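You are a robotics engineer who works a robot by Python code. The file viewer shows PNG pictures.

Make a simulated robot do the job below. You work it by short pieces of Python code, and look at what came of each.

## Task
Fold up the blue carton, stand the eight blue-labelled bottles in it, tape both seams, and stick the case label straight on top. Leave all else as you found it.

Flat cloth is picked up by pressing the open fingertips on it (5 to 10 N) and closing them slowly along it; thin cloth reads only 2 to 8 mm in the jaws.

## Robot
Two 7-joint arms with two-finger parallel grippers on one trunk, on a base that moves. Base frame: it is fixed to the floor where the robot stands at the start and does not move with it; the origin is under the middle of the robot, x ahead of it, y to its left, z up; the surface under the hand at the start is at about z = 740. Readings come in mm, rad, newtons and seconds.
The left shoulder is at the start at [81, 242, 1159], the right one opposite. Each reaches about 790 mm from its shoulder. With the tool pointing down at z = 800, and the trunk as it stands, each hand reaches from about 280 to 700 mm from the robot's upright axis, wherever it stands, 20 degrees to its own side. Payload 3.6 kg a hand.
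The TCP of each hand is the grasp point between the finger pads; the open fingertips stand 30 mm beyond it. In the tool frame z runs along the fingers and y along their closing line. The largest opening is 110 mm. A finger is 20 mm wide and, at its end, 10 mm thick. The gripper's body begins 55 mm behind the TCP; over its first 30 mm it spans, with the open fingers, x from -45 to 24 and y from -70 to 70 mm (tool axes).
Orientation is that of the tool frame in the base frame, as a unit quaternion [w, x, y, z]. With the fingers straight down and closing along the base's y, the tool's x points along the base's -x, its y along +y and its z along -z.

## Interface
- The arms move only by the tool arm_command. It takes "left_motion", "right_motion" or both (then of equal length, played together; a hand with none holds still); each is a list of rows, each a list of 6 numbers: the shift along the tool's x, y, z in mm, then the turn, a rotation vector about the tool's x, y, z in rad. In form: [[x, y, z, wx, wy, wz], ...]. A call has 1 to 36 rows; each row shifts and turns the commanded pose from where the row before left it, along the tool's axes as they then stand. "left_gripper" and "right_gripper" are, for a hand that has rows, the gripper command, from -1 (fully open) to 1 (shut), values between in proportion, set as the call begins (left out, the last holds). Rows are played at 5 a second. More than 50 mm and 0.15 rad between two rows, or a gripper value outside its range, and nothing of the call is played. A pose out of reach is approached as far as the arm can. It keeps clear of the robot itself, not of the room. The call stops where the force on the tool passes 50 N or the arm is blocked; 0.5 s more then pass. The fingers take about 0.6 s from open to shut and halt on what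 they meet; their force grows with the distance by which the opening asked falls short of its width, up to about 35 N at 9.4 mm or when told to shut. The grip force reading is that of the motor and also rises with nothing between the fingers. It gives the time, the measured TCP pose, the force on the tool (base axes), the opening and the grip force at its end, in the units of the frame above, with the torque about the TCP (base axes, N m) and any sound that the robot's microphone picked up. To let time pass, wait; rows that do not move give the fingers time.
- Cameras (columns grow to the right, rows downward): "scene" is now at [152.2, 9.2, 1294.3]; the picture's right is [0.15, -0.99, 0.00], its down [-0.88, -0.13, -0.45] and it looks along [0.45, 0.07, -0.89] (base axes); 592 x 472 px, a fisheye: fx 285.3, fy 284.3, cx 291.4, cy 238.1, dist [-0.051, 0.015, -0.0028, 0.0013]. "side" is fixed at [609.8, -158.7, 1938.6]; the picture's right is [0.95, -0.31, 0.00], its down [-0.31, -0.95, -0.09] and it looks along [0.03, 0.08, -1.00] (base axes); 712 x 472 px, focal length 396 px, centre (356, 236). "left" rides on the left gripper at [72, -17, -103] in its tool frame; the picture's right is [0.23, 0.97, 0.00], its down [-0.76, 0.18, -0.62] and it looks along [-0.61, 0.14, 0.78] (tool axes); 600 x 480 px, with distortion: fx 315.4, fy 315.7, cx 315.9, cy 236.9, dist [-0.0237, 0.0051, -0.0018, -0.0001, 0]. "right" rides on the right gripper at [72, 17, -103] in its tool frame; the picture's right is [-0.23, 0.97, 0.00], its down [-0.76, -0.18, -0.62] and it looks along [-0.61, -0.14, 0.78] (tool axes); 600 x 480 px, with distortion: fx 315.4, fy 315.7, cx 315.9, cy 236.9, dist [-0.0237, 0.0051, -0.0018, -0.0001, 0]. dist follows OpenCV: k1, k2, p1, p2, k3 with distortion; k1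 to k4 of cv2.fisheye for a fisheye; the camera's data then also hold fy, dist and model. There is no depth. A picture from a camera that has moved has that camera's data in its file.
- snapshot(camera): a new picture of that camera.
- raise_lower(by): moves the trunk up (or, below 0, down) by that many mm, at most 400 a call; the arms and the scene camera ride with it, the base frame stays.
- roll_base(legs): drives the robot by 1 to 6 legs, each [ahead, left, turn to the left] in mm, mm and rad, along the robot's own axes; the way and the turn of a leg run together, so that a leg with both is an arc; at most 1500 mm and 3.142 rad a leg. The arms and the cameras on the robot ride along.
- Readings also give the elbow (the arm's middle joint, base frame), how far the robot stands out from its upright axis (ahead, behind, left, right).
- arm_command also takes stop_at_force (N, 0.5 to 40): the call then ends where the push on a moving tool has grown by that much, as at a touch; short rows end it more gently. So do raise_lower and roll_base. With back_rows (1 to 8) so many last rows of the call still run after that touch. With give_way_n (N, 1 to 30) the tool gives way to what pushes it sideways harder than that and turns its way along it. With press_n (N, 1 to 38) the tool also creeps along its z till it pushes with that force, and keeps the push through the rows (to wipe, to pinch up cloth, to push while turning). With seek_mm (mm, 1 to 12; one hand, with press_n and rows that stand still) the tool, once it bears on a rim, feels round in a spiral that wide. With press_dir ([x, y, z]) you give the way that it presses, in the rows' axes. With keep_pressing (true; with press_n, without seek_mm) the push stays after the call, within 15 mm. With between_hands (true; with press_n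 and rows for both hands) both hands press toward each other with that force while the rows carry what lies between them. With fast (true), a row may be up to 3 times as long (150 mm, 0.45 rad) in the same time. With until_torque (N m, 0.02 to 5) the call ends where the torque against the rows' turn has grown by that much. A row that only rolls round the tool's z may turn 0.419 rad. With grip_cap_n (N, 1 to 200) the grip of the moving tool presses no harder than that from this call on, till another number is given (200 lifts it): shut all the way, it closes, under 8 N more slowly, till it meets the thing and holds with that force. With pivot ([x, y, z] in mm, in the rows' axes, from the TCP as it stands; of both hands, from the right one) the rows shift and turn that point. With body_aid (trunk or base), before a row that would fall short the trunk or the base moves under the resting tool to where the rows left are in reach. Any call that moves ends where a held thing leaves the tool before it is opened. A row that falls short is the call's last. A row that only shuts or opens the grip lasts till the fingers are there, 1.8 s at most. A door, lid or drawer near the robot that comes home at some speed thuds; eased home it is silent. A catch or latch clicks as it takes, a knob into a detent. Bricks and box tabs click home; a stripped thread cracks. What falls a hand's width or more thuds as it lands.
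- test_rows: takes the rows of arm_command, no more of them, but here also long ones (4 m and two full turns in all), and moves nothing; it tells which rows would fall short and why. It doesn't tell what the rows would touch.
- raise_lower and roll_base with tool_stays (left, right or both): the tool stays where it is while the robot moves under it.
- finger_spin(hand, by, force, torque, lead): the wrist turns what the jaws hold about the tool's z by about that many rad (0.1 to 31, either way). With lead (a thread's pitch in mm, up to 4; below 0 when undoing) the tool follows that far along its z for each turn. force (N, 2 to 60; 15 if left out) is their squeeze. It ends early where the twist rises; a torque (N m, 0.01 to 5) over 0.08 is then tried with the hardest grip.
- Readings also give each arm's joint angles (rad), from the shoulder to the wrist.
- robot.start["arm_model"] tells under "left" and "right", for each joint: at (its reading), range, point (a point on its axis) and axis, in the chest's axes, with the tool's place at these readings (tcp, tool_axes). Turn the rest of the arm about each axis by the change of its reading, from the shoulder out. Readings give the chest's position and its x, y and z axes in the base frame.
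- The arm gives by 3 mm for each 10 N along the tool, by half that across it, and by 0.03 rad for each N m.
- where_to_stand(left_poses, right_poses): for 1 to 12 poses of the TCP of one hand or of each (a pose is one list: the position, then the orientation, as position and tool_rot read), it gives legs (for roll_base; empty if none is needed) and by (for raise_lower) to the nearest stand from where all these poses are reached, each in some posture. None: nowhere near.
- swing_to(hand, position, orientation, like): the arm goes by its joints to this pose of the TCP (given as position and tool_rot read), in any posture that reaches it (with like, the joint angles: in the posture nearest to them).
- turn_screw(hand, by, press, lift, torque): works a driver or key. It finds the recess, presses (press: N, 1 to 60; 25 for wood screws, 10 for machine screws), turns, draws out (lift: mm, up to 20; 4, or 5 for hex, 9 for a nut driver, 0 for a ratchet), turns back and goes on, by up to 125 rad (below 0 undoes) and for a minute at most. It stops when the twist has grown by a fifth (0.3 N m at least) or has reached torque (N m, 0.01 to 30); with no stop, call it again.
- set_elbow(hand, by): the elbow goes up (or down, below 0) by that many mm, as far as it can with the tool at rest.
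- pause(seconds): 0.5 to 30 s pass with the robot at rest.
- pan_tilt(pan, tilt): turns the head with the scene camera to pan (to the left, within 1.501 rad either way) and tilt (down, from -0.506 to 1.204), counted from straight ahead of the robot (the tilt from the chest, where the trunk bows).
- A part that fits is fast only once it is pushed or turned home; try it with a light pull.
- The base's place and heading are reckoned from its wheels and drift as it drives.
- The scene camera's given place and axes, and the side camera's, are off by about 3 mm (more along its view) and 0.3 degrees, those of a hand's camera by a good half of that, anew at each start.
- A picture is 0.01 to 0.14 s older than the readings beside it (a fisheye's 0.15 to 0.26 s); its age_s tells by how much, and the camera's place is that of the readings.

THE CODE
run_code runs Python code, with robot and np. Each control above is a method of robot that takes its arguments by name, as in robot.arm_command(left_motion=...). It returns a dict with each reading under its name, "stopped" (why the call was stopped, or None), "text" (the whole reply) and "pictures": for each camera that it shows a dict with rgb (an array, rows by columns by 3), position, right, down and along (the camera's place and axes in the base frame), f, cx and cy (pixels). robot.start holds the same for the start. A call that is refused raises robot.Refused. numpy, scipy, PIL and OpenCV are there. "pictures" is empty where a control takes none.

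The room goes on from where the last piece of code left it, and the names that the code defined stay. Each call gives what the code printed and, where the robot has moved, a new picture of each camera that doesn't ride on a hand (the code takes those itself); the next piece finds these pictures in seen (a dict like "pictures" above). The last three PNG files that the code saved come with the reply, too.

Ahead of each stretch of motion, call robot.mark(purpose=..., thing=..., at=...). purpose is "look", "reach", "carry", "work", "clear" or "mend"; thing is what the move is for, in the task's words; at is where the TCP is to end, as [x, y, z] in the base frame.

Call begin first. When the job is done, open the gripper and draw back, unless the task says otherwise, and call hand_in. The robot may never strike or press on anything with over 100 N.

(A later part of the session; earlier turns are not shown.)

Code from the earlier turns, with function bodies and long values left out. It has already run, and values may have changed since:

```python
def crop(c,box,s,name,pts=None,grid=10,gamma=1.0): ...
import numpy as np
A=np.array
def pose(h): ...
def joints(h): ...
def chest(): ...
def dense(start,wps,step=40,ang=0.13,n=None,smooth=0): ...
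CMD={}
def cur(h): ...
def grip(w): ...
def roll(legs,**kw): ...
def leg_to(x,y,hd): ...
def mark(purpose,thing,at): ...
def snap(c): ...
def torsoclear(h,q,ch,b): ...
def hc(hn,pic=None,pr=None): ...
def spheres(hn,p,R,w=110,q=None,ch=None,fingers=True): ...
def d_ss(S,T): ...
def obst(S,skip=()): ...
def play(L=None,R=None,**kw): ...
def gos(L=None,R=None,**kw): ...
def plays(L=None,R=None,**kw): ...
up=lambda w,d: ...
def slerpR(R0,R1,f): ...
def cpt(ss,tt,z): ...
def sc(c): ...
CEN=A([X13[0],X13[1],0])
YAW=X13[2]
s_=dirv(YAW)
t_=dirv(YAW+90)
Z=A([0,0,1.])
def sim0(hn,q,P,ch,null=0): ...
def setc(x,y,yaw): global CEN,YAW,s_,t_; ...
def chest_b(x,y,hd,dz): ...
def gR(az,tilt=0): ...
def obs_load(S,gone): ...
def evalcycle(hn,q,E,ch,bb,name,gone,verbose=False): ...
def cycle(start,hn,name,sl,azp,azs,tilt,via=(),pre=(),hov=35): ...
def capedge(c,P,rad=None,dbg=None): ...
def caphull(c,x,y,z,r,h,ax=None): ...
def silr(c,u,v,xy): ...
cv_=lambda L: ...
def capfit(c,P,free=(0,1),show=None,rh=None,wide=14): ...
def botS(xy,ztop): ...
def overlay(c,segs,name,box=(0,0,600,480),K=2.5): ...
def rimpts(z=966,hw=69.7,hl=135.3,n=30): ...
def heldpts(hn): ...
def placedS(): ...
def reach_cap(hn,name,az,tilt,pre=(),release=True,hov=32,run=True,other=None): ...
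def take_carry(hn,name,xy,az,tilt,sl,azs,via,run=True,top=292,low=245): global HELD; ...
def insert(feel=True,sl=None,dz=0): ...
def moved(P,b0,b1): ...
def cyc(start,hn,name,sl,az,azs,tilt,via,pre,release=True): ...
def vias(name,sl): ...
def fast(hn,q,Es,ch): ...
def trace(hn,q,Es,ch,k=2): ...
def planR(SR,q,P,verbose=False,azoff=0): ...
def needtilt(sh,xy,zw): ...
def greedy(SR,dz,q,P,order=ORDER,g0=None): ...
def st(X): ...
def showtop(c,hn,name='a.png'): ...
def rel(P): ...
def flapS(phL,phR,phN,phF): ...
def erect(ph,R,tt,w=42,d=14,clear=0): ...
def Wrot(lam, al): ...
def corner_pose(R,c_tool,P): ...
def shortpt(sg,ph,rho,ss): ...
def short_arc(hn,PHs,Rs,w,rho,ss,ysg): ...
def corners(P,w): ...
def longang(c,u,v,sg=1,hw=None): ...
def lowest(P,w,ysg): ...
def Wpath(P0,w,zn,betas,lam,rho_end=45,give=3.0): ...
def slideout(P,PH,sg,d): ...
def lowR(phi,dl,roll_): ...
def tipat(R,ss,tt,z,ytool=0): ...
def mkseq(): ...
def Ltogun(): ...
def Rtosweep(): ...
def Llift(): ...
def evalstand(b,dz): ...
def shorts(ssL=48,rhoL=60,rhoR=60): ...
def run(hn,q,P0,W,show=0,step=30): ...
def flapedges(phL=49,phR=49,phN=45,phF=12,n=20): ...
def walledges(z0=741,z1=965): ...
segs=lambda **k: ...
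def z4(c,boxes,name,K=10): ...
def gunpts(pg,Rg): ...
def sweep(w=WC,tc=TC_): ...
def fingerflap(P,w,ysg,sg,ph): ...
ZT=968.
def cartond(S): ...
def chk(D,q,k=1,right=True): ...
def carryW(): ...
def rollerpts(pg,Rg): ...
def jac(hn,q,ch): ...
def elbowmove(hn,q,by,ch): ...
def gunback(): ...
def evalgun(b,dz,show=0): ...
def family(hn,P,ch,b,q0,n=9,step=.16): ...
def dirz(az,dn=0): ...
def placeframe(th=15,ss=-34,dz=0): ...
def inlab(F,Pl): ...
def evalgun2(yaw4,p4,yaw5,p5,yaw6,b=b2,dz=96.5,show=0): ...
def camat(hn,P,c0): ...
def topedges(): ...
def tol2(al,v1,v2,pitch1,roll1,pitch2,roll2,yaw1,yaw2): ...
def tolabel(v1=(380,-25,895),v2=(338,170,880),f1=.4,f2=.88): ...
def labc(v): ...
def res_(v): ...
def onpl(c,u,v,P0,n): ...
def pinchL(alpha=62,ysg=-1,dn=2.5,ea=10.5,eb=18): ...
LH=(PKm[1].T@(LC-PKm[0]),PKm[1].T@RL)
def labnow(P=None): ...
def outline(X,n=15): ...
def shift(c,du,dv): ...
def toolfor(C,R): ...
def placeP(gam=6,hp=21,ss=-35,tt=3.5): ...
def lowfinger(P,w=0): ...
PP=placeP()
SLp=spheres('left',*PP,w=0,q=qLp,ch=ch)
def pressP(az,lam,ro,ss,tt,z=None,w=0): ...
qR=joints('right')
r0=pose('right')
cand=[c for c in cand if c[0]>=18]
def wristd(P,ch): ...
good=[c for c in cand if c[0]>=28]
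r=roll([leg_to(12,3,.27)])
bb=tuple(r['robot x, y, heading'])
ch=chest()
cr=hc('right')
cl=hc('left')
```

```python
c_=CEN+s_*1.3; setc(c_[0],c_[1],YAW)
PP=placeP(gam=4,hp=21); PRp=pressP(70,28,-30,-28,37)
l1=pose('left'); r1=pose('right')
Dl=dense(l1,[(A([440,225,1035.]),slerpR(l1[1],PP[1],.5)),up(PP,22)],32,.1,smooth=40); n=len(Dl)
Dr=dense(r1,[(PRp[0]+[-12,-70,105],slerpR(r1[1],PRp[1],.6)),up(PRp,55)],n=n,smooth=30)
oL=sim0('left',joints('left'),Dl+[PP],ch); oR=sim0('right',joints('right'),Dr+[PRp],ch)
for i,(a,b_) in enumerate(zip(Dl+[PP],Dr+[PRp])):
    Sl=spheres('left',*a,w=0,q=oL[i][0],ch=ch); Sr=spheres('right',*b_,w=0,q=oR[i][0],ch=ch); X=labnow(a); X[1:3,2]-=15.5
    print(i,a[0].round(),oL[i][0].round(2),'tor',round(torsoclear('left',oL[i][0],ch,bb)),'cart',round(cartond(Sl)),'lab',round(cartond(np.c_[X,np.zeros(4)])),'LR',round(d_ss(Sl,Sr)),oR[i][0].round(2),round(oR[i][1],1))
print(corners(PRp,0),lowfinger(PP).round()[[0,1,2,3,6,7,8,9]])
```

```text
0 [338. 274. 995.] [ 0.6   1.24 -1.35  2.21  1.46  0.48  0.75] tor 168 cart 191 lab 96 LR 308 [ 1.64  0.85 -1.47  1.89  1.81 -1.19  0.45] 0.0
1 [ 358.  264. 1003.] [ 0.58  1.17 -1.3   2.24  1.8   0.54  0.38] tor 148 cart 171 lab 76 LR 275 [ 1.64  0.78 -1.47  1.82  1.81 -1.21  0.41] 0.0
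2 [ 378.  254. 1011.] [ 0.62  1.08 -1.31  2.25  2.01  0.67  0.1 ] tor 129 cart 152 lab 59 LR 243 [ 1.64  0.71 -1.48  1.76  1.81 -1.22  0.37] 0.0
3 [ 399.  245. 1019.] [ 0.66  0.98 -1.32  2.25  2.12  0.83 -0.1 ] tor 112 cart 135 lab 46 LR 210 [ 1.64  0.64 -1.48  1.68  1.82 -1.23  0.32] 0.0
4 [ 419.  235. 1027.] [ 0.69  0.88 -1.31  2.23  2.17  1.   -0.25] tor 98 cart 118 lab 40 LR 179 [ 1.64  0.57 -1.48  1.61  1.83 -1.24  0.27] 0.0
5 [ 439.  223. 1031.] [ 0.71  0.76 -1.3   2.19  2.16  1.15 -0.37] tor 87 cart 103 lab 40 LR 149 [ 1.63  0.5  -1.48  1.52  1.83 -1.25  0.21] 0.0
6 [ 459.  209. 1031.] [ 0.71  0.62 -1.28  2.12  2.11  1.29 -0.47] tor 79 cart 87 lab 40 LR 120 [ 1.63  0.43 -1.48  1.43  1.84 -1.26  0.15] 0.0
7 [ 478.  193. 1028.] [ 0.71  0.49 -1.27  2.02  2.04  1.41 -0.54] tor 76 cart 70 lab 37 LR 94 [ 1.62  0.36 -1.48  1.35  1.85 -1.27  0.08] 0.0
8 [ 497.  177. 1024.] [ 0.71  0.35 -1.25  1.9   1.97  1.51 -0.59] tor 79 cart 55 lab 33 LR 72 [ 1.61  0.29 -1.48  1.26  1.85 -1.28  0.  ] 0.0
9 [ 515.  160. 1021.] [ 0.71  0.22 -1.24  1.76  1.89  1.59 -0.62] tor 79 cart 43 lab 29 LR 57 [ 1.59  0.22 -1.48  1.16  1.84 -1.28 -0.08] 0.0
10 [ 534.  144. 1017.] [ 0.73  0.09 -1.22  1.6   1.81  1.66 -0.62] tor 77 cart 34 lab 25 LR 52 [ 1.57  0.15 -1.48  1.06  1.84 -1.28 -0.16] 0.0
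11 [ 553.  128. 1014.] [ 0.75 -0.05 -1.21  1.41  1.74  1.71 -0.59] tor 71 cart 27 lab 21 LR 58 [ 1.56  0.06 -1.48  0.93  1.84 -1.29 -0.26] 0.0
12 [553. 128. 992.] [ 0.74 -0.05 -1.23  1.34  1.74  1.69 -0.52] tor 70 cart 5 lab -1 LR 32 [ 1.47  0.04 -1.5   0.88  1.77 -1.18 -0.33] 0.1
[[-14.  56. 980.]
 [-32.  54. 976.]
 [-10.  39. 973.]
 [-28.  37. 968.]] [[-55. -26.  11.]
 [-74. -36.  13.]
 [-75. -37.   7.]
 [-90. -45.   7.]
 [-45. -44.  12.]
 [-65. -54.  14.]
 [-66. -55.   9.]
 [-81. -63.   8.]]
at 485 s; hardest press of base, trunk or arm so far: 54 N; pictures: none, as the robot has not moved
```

```python
mark('carry','case label',list(PP[0]))
r=plays(L=Dl+[Dl[-1]]*2,R=Dr+[Dr[-1]]*2)
cr=hc('right'); cl=hc('left'); cs=snap('scene'); cd=snap('side')
def labsag(P=None):
    P=P or pose('left'); C=P[0]+P[1]@LH[0]; R=P[1]@LH[1]; return A([C+R@A(v) for v in((-49.3,32.6,0),(44.3,32.9,-15.5),(44.3,-32.2,-15.5),(-49.3,-32.2,0))])
X=labsag(); print([(*st(x),x[2].round(1)) for x in X])
overlay(cr,[(topedges(),(255,0,255)),(outline(X),(255,0,0))],'c.png',box=(150,0,600,330),K=3)
overlay(cl,[(topedges(),(255,0,255)),(outline(X),(255,0,0))],'b.png',K=2)
overlay(sc(cd),[(topedges(),(255,0,255)),(outline(X),(255,0,0))],'a.png',box=(240,70,390,230),K=7)
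```

```text
test 14 rows: every row is in reach
t 488.4 stopped: None left_mean force: [0.21, -0.07, -0.01] right_mean force: [0.19, -0.04, -0.03] left joints allow a turn about the tool's z of: [3.142, -3.491] right joints allow a turn about the tool's z of: [3.665, -2.618] hardest press of base, trunk or arm so far: 54 N stops so far: 2, the hardest at 52 N
  left [552.8, 128.9, 1011.1] F [0.5, 0.3, 0.7] T [-0.01, 0.02, 0.04] open 0.1 35.1 q [ 0.77 -0.04 -1.23  1.4   1.75  1.73 -0.59]
  right [604.4, 209.8, 1054.9] F [-0.3, 0.6, 0.4] T [-0.03, 0.02, -0.03] open 0.1 26.9 q [ 1.55  0.06 -1.46  0.93  1.82 -1.29 -0.26]
   err left [-0.32  0.66 -2.4 ] 0.004
   err right [ 0.32  0.55 -0.98] 0.004
[(np.float64(-67.9), np.float64(-45.1), np.float64(1009.4)), (np.float64(-68.2), np.float64(47.2), np.float64(987.5)), (np.float64(-3.1), np.float64(47.2), np.float64(987.3)), (np.float64(-3.1), np.float64(-45.2), np.float64(1009.2))]
at 488 s; hardest press of base, trunk or arm so far: 54 N; pictures: scene, side, c.png, b.png, a.png
```

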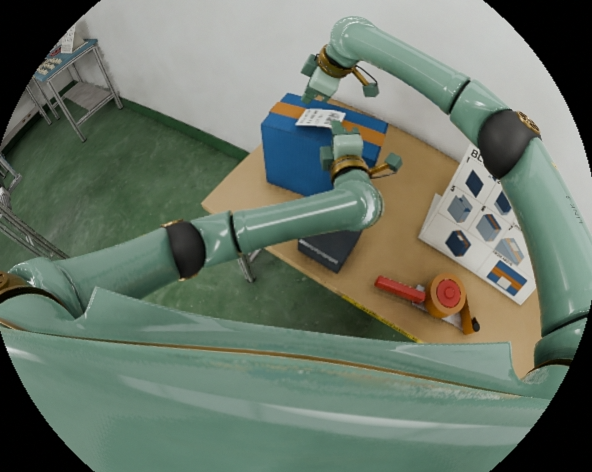

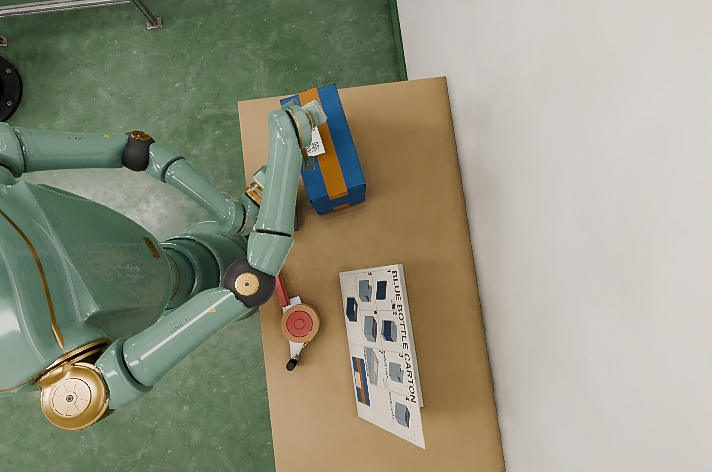

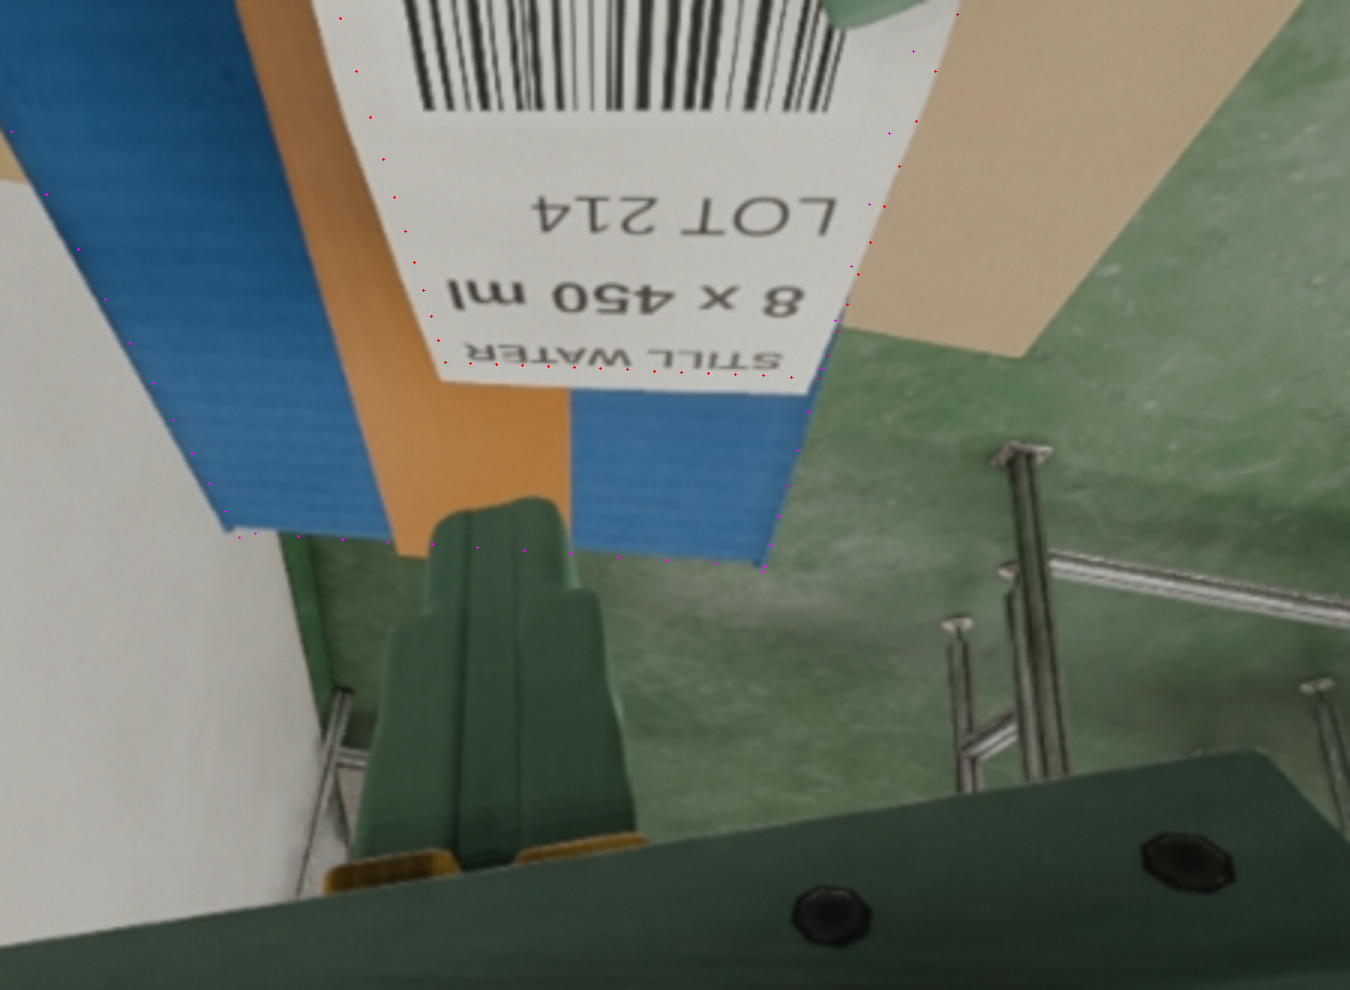

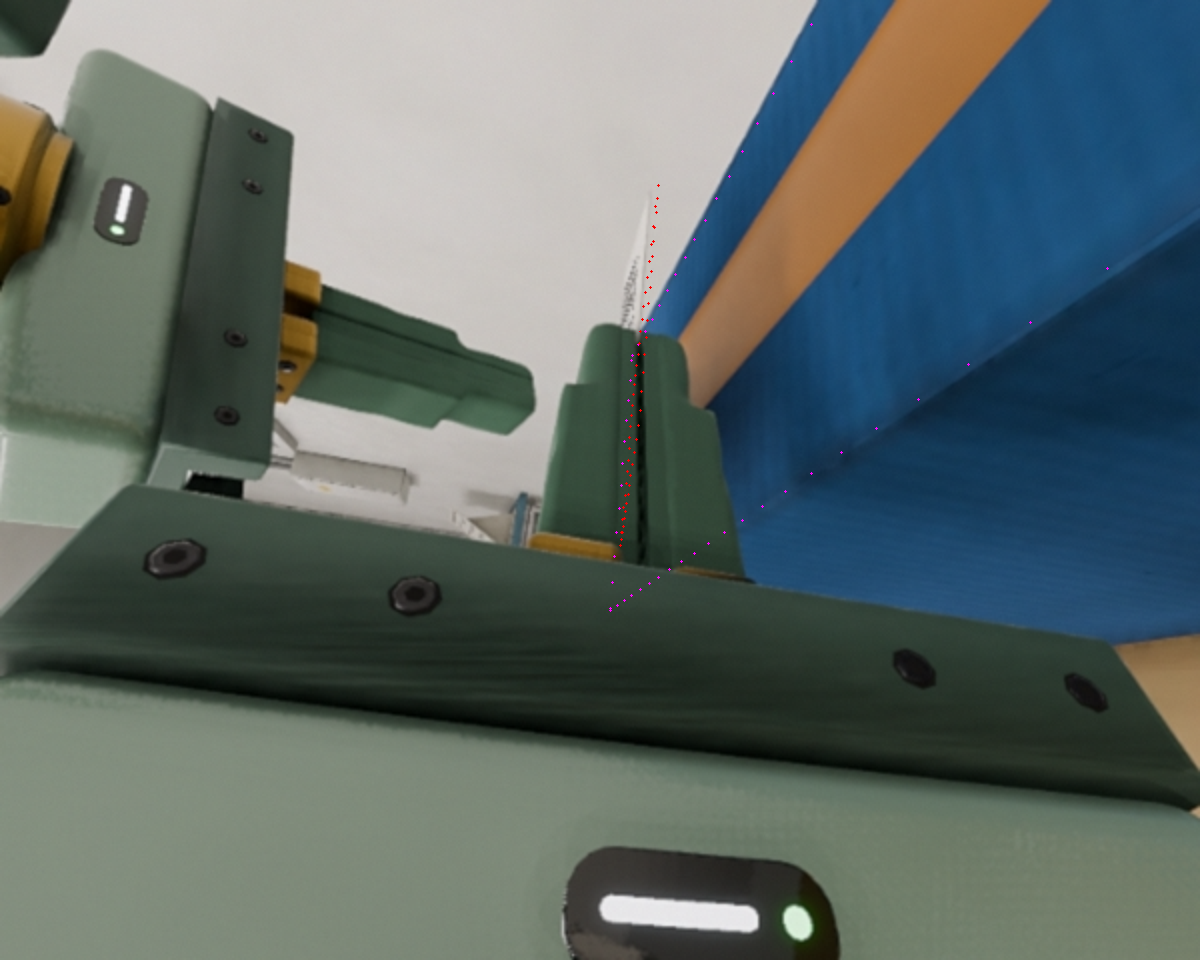

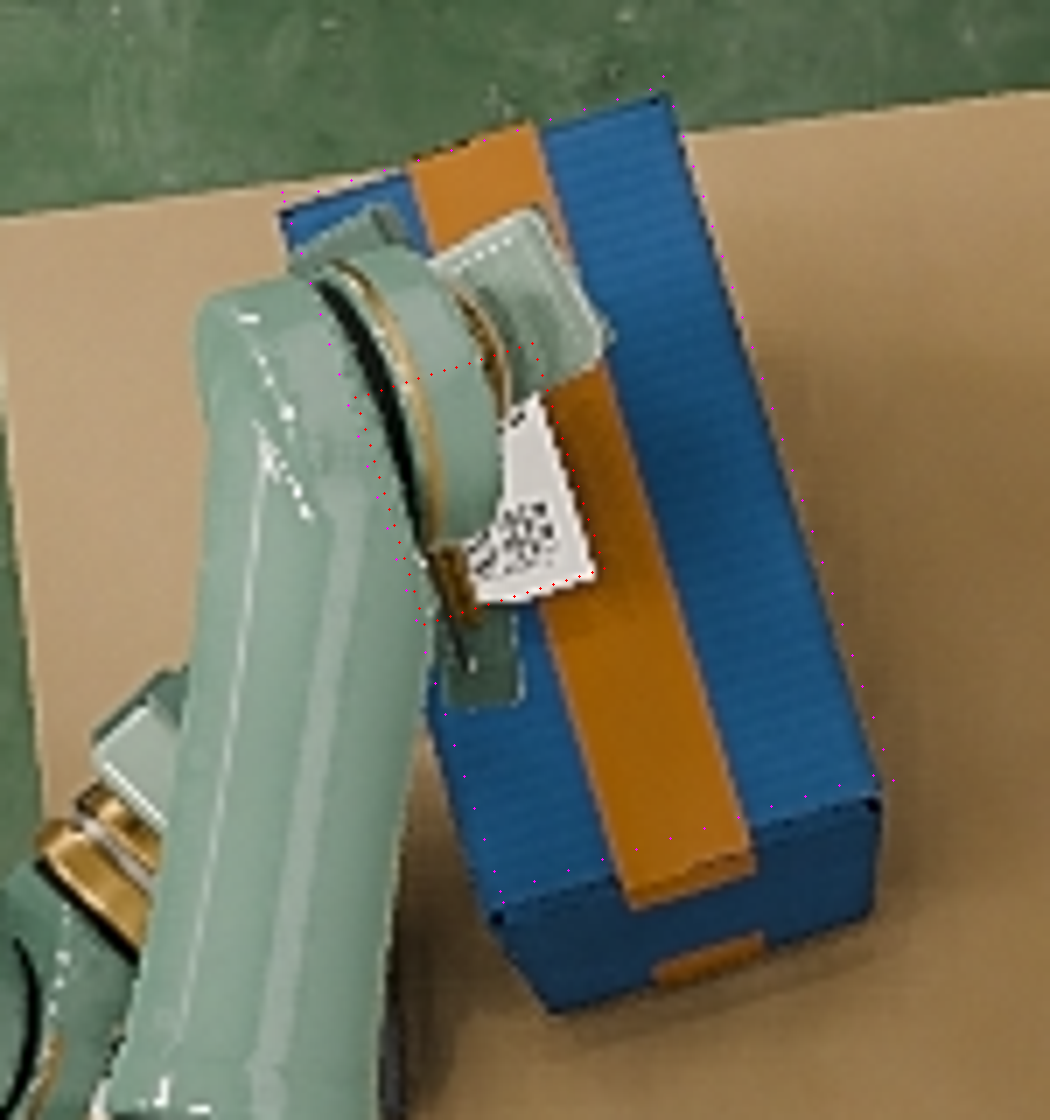

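```python
PPf=(PP[0]+s_*1+Z*1-t_*1,PP[1]); l1=cur('left')
Lw=dense(l1,[PPf],n=4); Lw+=[PPf]*6
Rw=[up(PRp,d) for d in(46,34,23,14,8,3.5,0,-3,-3,-3)]
mark('work','case label: stick on top',list(PRp[0]))
r=plays(L=Lw,R=Rw); print(r['left_mean force'],r['right_mean force'],r.get('heard'),corners(pose('right'),0))
cr=hc('right'); cl=hc('left'); cs=snap('scene')
tgt=A([cpt(-34.5+a*32.5,b_*48.7,ZT) for a,b_ in((-1,-1),(-1,1),(1,1),(1,-1))])
overlay(cr,[(topedges(),(255,0,255)),(outline(tgt),(255,0,0))],'c.png',K=2)
overlay(cl,[(topedges(),(255,0,255)),(outline(tgt),(255,0,0))],'b.png',box=(150,0,550,330),K=3)
crop(cs,(255,60,400,190),8,'a.png',grid=0)
```

```text
test 10 rows: every row is in reach
t 490.5 stopped: None left_mean force: [0.8, 2.45, -1.84] right_mean force: [-0.98, -1.66, 6.77] left joints allow a turn about the tool's z of: [3.142, -3.491] right joints allow a turn about the tool's z of: [3.665, -2.618] hardest press of base, trunk or arm so far: 54 N stops so far: 2, the hardest at 52 N
  left [554.7, 129.9, 990.7] F [2.0, 2.4, -0.8] T [-0.05, 0.02, 0.03] open 0.1 35.4 q [ 0.75 -0.05 -1.24  1.33  1.75  1.69 -0.51]
  right [603.6, 209.6, 999.8] F [-0.5, -2.1, 6.9] T [-0.04, 0.07, 0.0] open 0.1 26.8 q [ 1.45  0.04 -1.47  0.87  1.74 -1.2  -0.33]
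   err left [ 0.58  2.66 -1.8 ] 0.006
   err right [-0.48  0.35  1.92] 0.003
[0.8, 2.45, -1.84] [-0.98, -1.66, 6.77] None [[-14.  57. 979.]
 [-32.  54. 975.]
 [-10.  40. 972.]
 [-28.  37. 967.]]
at 491 s; hardest press of base, trunk or arm so far: 54 N; pictures: scene, side, c.png, b.png, a.png
```

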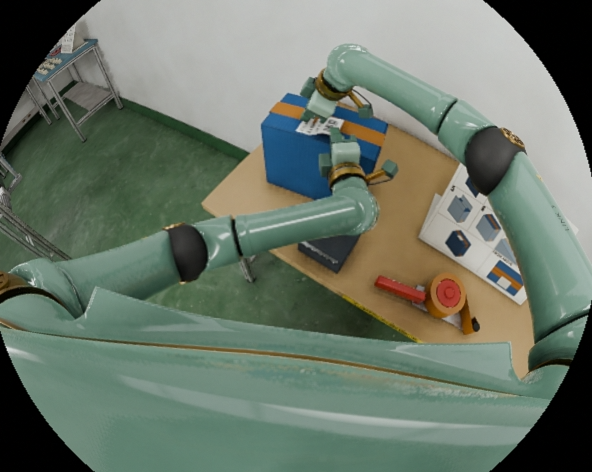

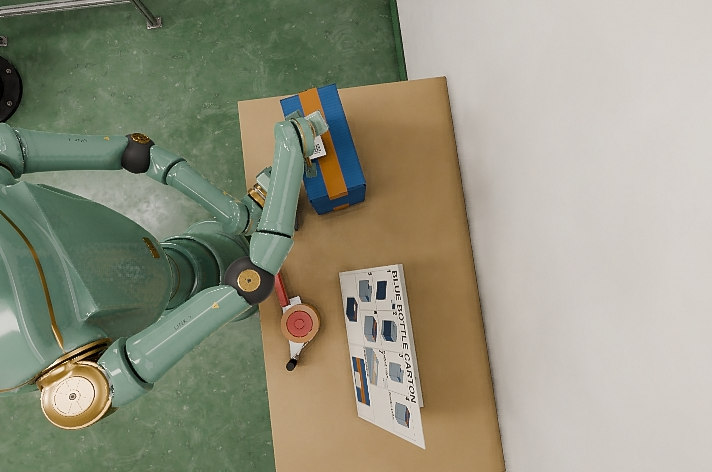

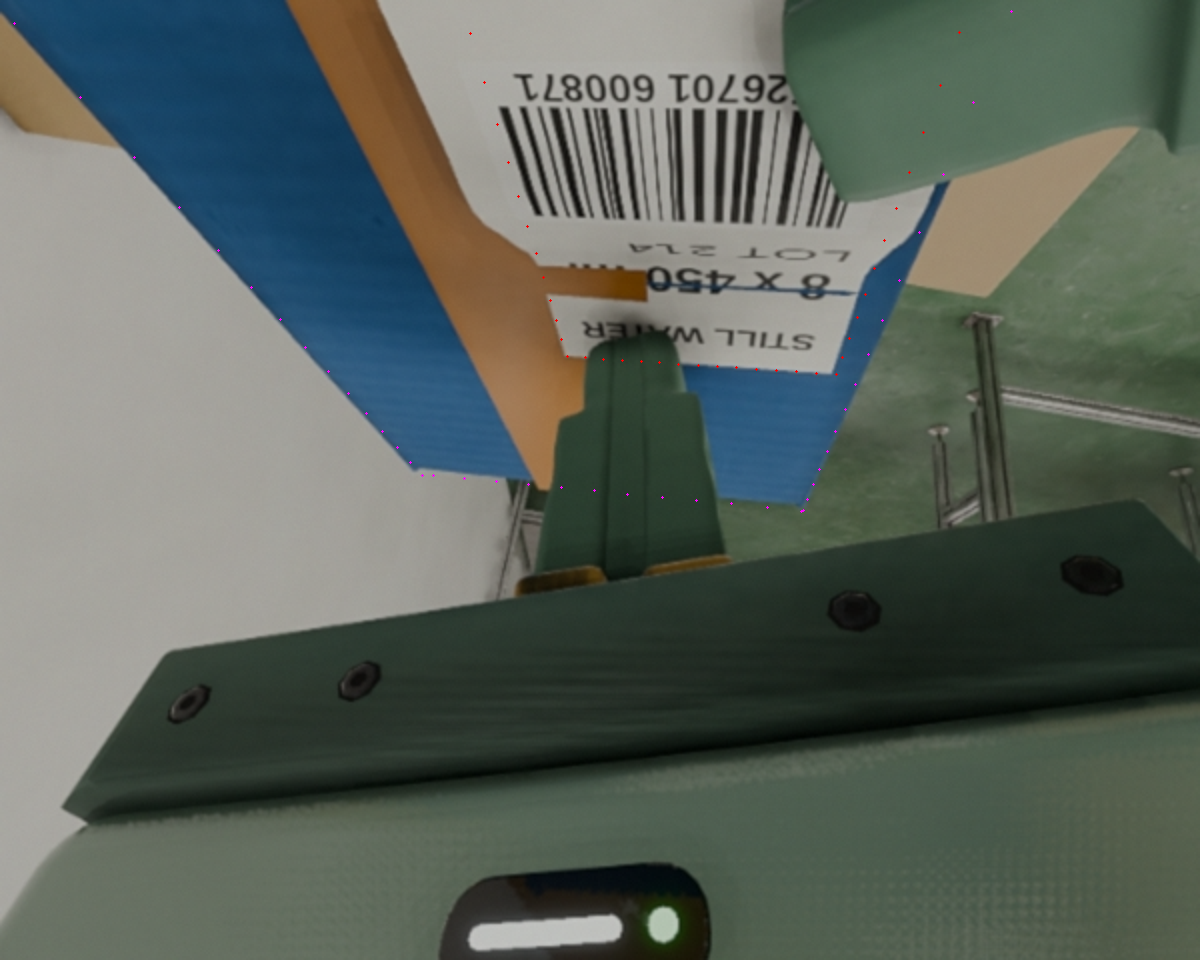

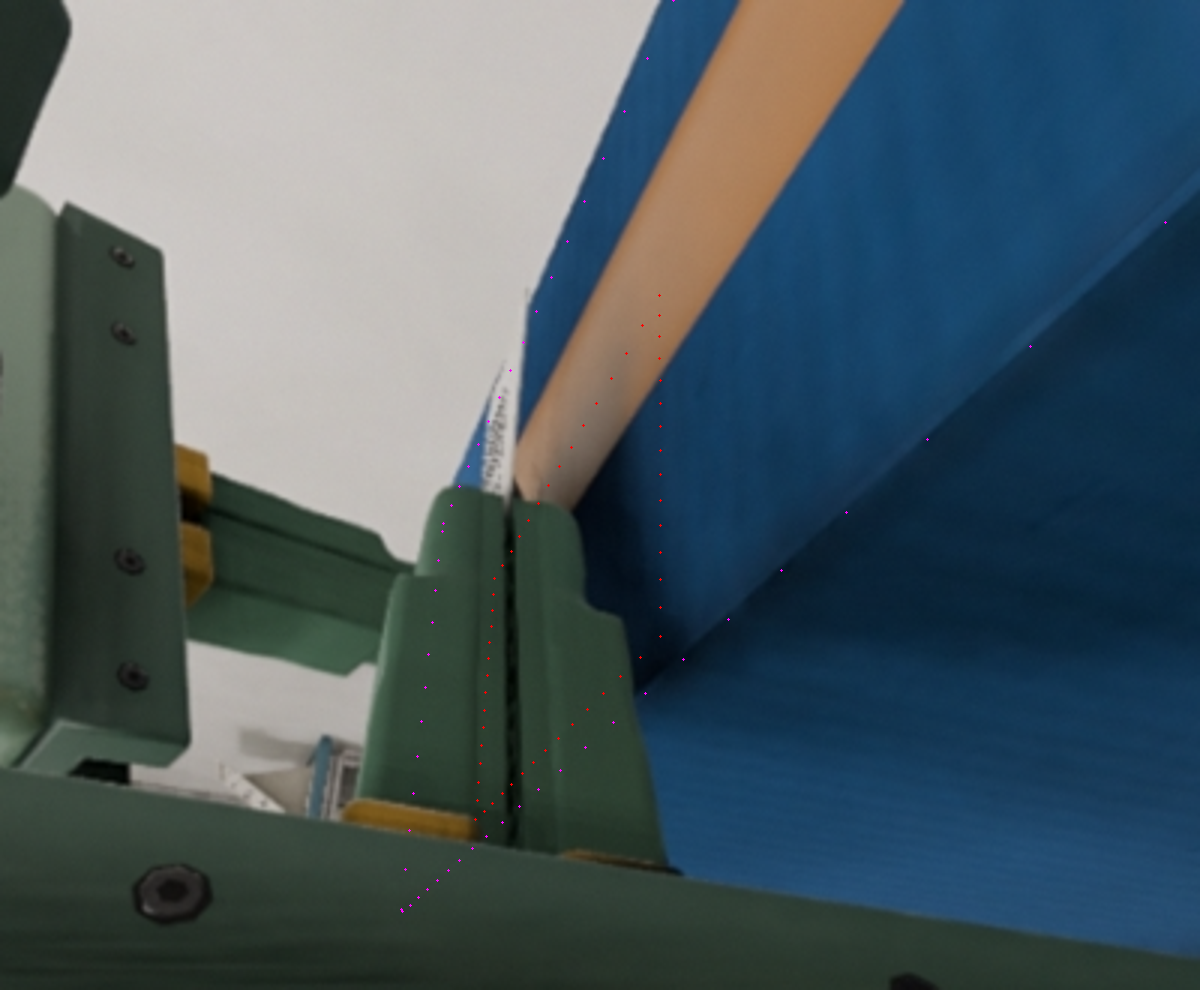

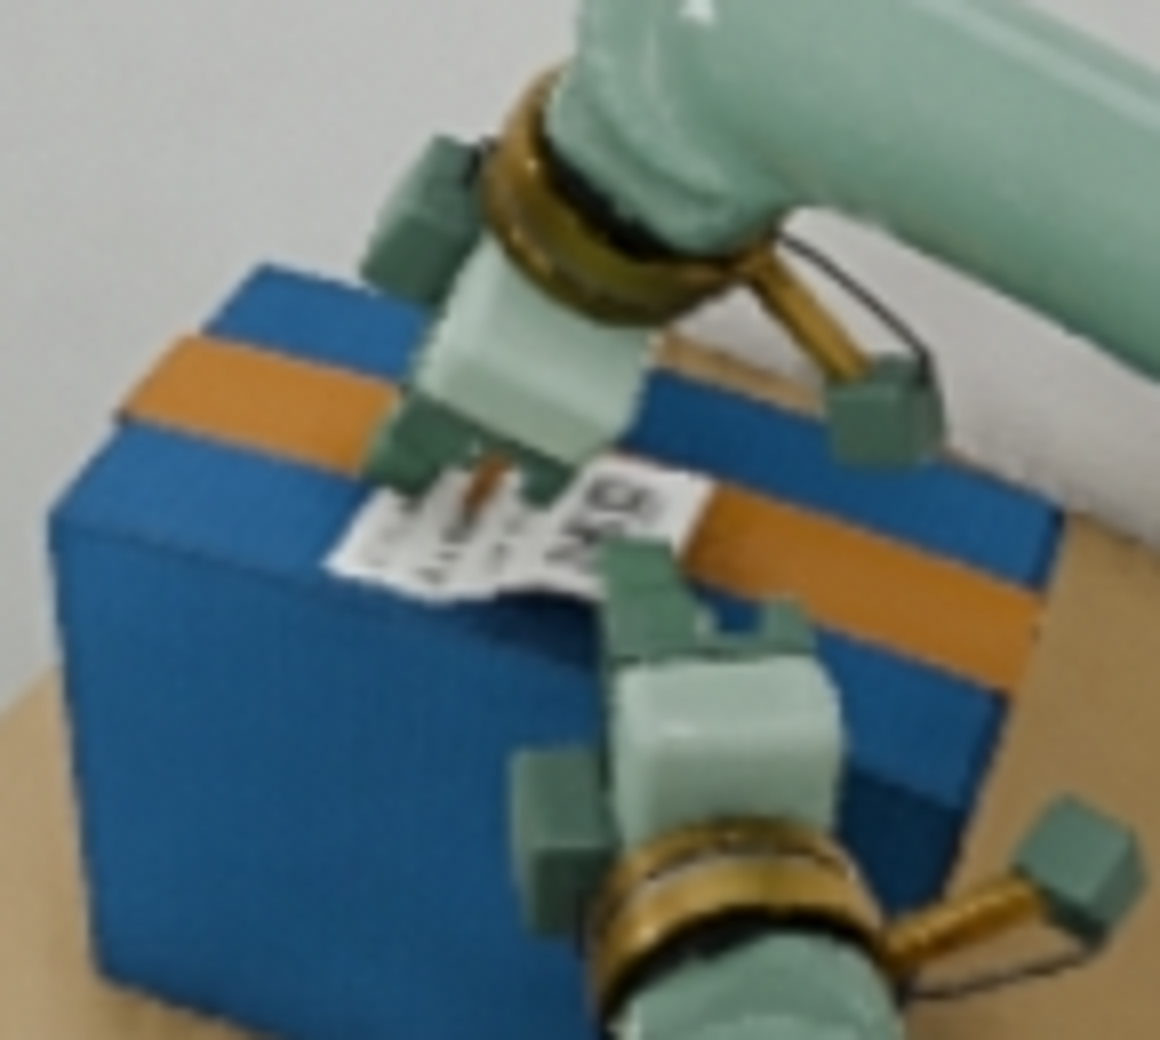

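```python
l1=cur('left'); zt=l1[1][:,2]
Lw=[up(l1,2),up(l1,4),up(l1,4),up(l1,4)]+[(l1[0]-zt*d+Z*4+t_*e,l1[1]) for d,e in((6,0),(16,0),(30,2),(48,8),(64,20))]
o=sim0('left',joints('left'),Lw,ch); print([round(torsoclear('left',x[0],ch,bb)) for x in o])
mark('clear','case label',list(Lw[-1][0]))
r=plays(L=Lw,lg=grip(10)); print(r['left_force'],r['right_force'],r.get('heard'))
cr=hc('right'); cl=hc('left'); cs=snap('scene')
overlay(cr,[(topedges(),(255,0,255)),(outline(tgt),(255,0,0))],'c.png',K=2)
overlay(cl,[(topedges(),(255,0,255)),(outline(tgt),(255,0,0))],'b.png',box=(150,0,550,330),K=3)
crop(cs,(255,60,400,190),8,'a.png',grid=0)
```

```text
[71, 72, 72, 72, 69, 65, 58, 48, 42]
test 9 rows: every row is in reach
t 492.9 stopped: None left joints allow a turn about the tool's z of: [2.269, -3.665] hardest press of base, trunk or arm so far: 54 N stops so far: 2, the hardest at 52 N
  left [496.8, 117.6, 999.4] F [0.6, -0.2, -0.6] T [0.01, 0.03, -0.02] open 10.1 0.1 q [ 0.64  0.01 -1.26  1.57  1.6   1.85 -0.68]
   err left [-0.79 -0.2  -1.85] 0.006
[0.6, -0.2, -0.6] [-0.4, -1.1, 6.7] None
at 493 s; hardest press of base, trunk or arm so far: 54 N; pictures: scene, side, c.png, b.png, a.png
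```

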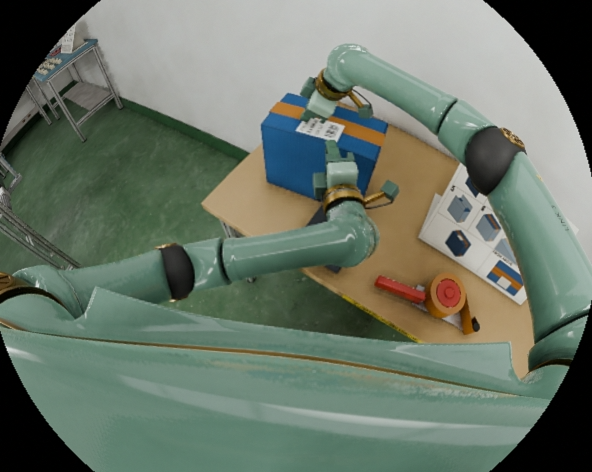

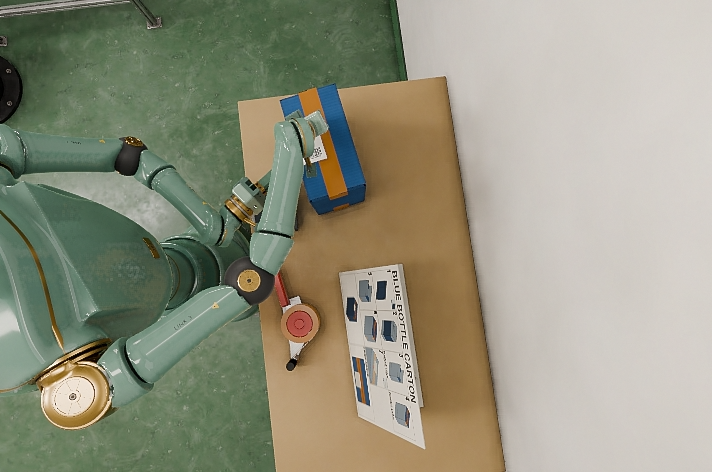

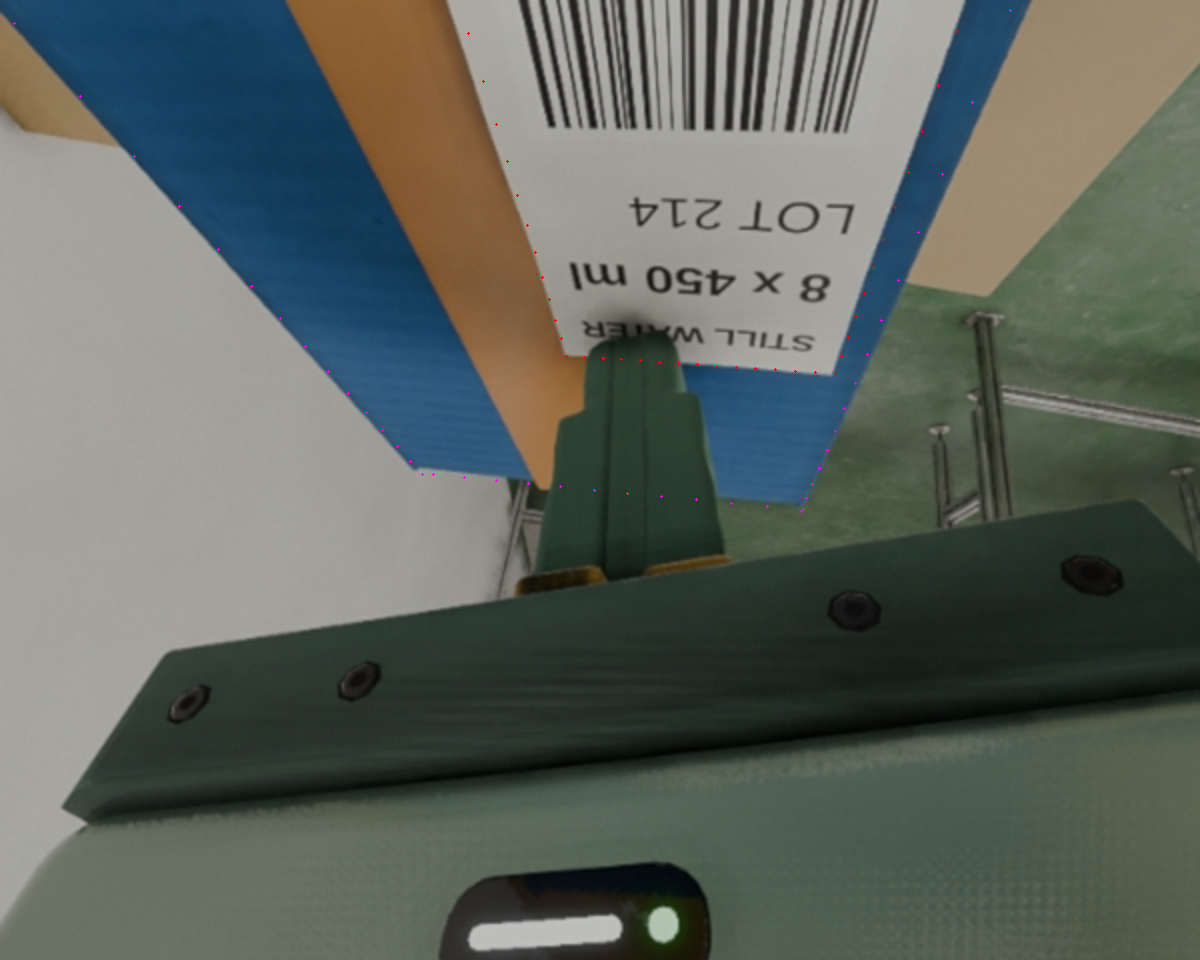

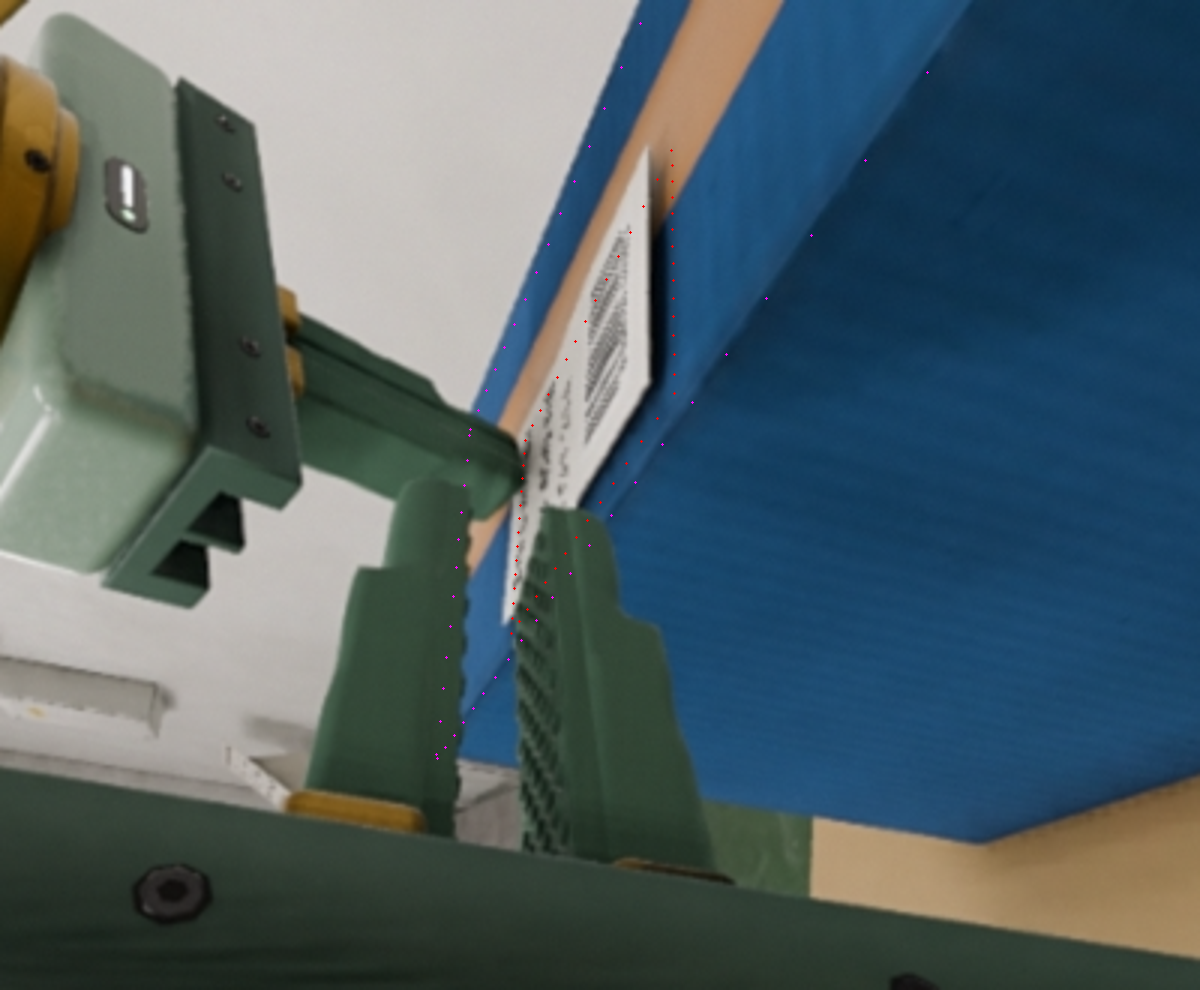

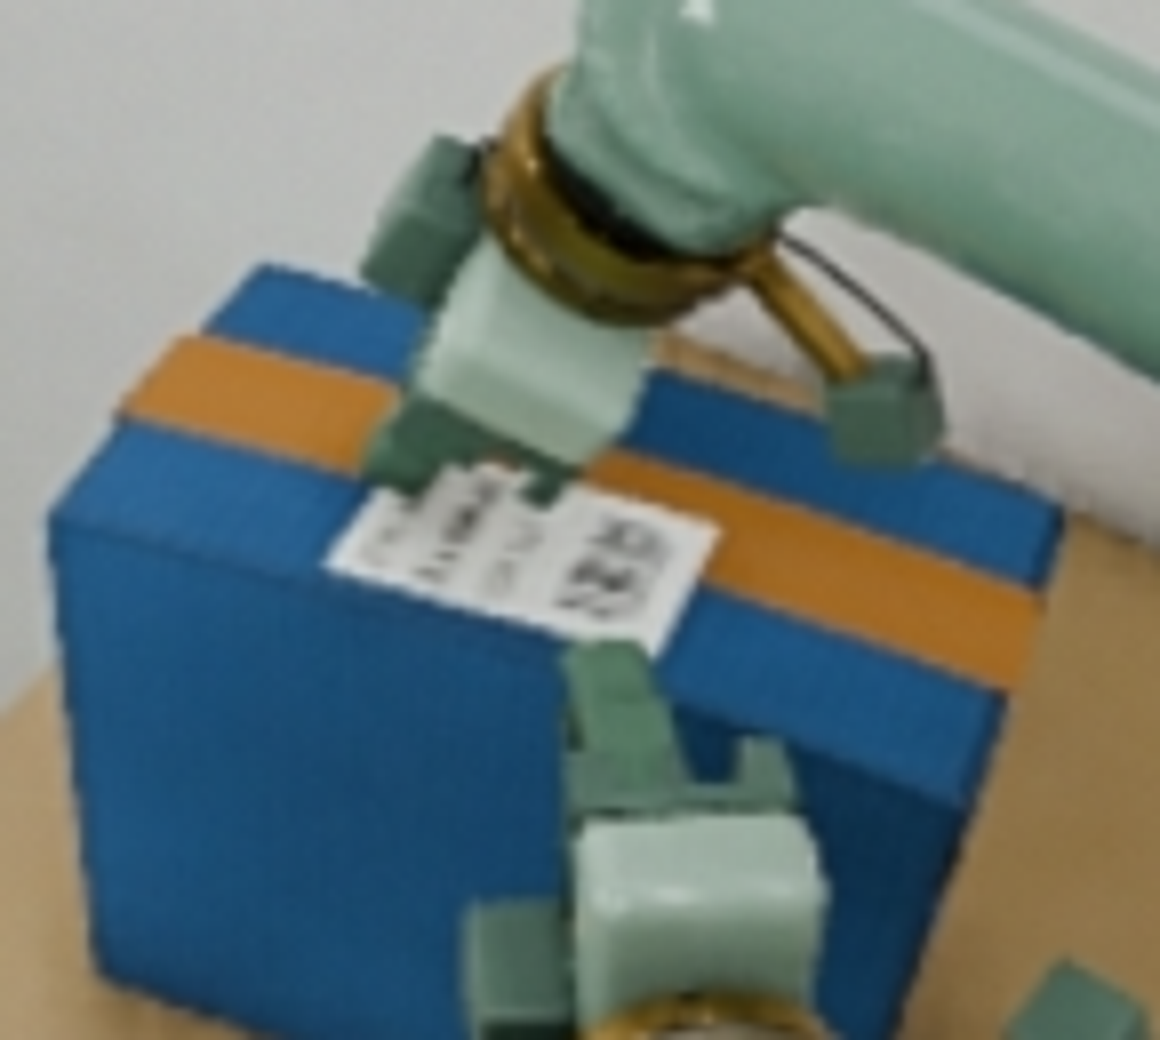

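```python
import inspect
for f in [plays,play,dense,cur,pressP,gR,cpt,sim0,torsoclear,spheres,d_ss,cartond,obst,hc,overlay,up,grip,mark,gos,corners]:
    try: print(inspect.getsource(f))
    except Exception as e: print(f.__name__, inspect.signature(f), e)
print(cur('left'),cur('right'))
print(joints('left'),joints('right'))
```

```text
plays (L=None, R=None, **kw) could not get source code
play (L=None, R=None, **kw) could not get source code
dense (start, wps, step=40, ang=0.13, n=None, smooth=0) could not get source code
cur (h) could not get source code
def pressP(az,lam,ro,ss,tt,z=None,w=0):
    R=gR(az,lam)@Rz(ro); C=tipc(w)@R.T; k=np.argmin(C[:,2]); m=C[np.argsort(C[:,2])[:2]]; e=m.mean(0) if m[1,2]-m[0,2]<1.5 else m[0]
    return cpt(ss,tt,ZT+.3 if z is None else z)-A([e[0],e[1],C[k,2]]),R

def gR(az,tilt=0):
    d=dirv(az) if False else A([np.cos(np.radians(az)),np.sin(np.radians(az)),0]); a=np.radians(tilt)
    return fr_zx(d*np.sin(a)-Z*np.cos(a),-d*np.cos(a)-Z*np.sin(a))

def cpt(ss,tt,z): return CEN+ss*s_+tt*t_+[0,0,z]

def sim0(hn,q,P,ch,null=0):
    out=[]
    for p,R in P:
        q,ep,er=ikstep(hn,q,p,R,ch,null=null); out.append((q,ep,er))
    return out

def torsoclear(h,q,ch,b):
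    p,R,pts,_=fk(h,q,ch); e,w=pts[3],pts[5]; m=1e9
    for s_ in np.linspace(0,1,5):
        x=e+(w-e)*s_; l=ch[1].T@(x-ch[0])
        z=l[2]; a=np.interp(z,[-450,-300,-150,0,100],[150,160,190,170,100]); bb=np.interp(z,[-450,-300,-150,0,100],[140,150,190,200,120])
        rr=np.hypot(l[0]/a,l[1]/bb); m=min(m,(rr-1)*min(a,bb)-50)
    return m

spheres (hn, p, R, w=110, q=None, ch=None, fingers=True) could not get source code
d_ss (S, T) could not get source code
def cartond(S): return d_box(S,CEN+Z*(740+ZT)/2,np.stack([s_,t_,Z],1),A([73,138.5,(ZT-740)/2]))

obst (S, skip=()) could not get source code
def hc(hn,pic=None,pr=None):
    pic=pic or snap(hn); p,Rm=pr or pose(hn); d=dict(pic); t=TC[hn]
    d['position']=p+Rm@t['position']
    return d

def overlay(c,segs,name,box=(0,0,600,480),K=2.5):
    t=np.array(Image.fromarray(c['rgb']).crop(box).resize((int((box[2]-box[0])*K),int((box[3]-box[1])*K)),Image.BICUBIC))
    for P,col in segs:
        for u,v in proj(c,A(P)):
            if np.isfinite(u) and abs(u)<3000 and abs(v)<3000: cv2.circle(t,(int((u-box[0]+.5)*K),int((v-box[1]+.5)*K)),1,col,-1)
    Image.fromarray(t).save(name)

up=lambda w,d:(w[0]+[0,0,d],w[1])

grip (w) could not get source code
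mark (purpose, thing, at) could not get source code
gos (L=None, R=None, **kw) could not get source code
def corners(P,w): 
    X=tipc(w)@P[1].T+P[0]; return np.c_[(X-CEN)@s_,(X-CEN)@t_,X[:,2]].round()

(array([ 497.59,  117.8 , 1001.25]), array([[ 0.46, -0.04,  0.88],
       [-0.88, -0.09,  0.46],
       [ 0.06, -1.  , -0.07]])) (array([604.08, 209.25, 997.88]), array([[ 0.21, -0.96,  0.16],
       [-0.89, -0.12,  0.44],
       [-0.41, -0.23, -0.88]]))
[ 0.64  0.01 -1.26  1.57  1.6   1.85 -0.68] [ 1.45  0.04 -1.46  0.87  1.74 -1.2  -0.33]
at 493 s; hardest press of base, trunk or arm so far: 54 N; pictures: none, as the robot has not moved
```

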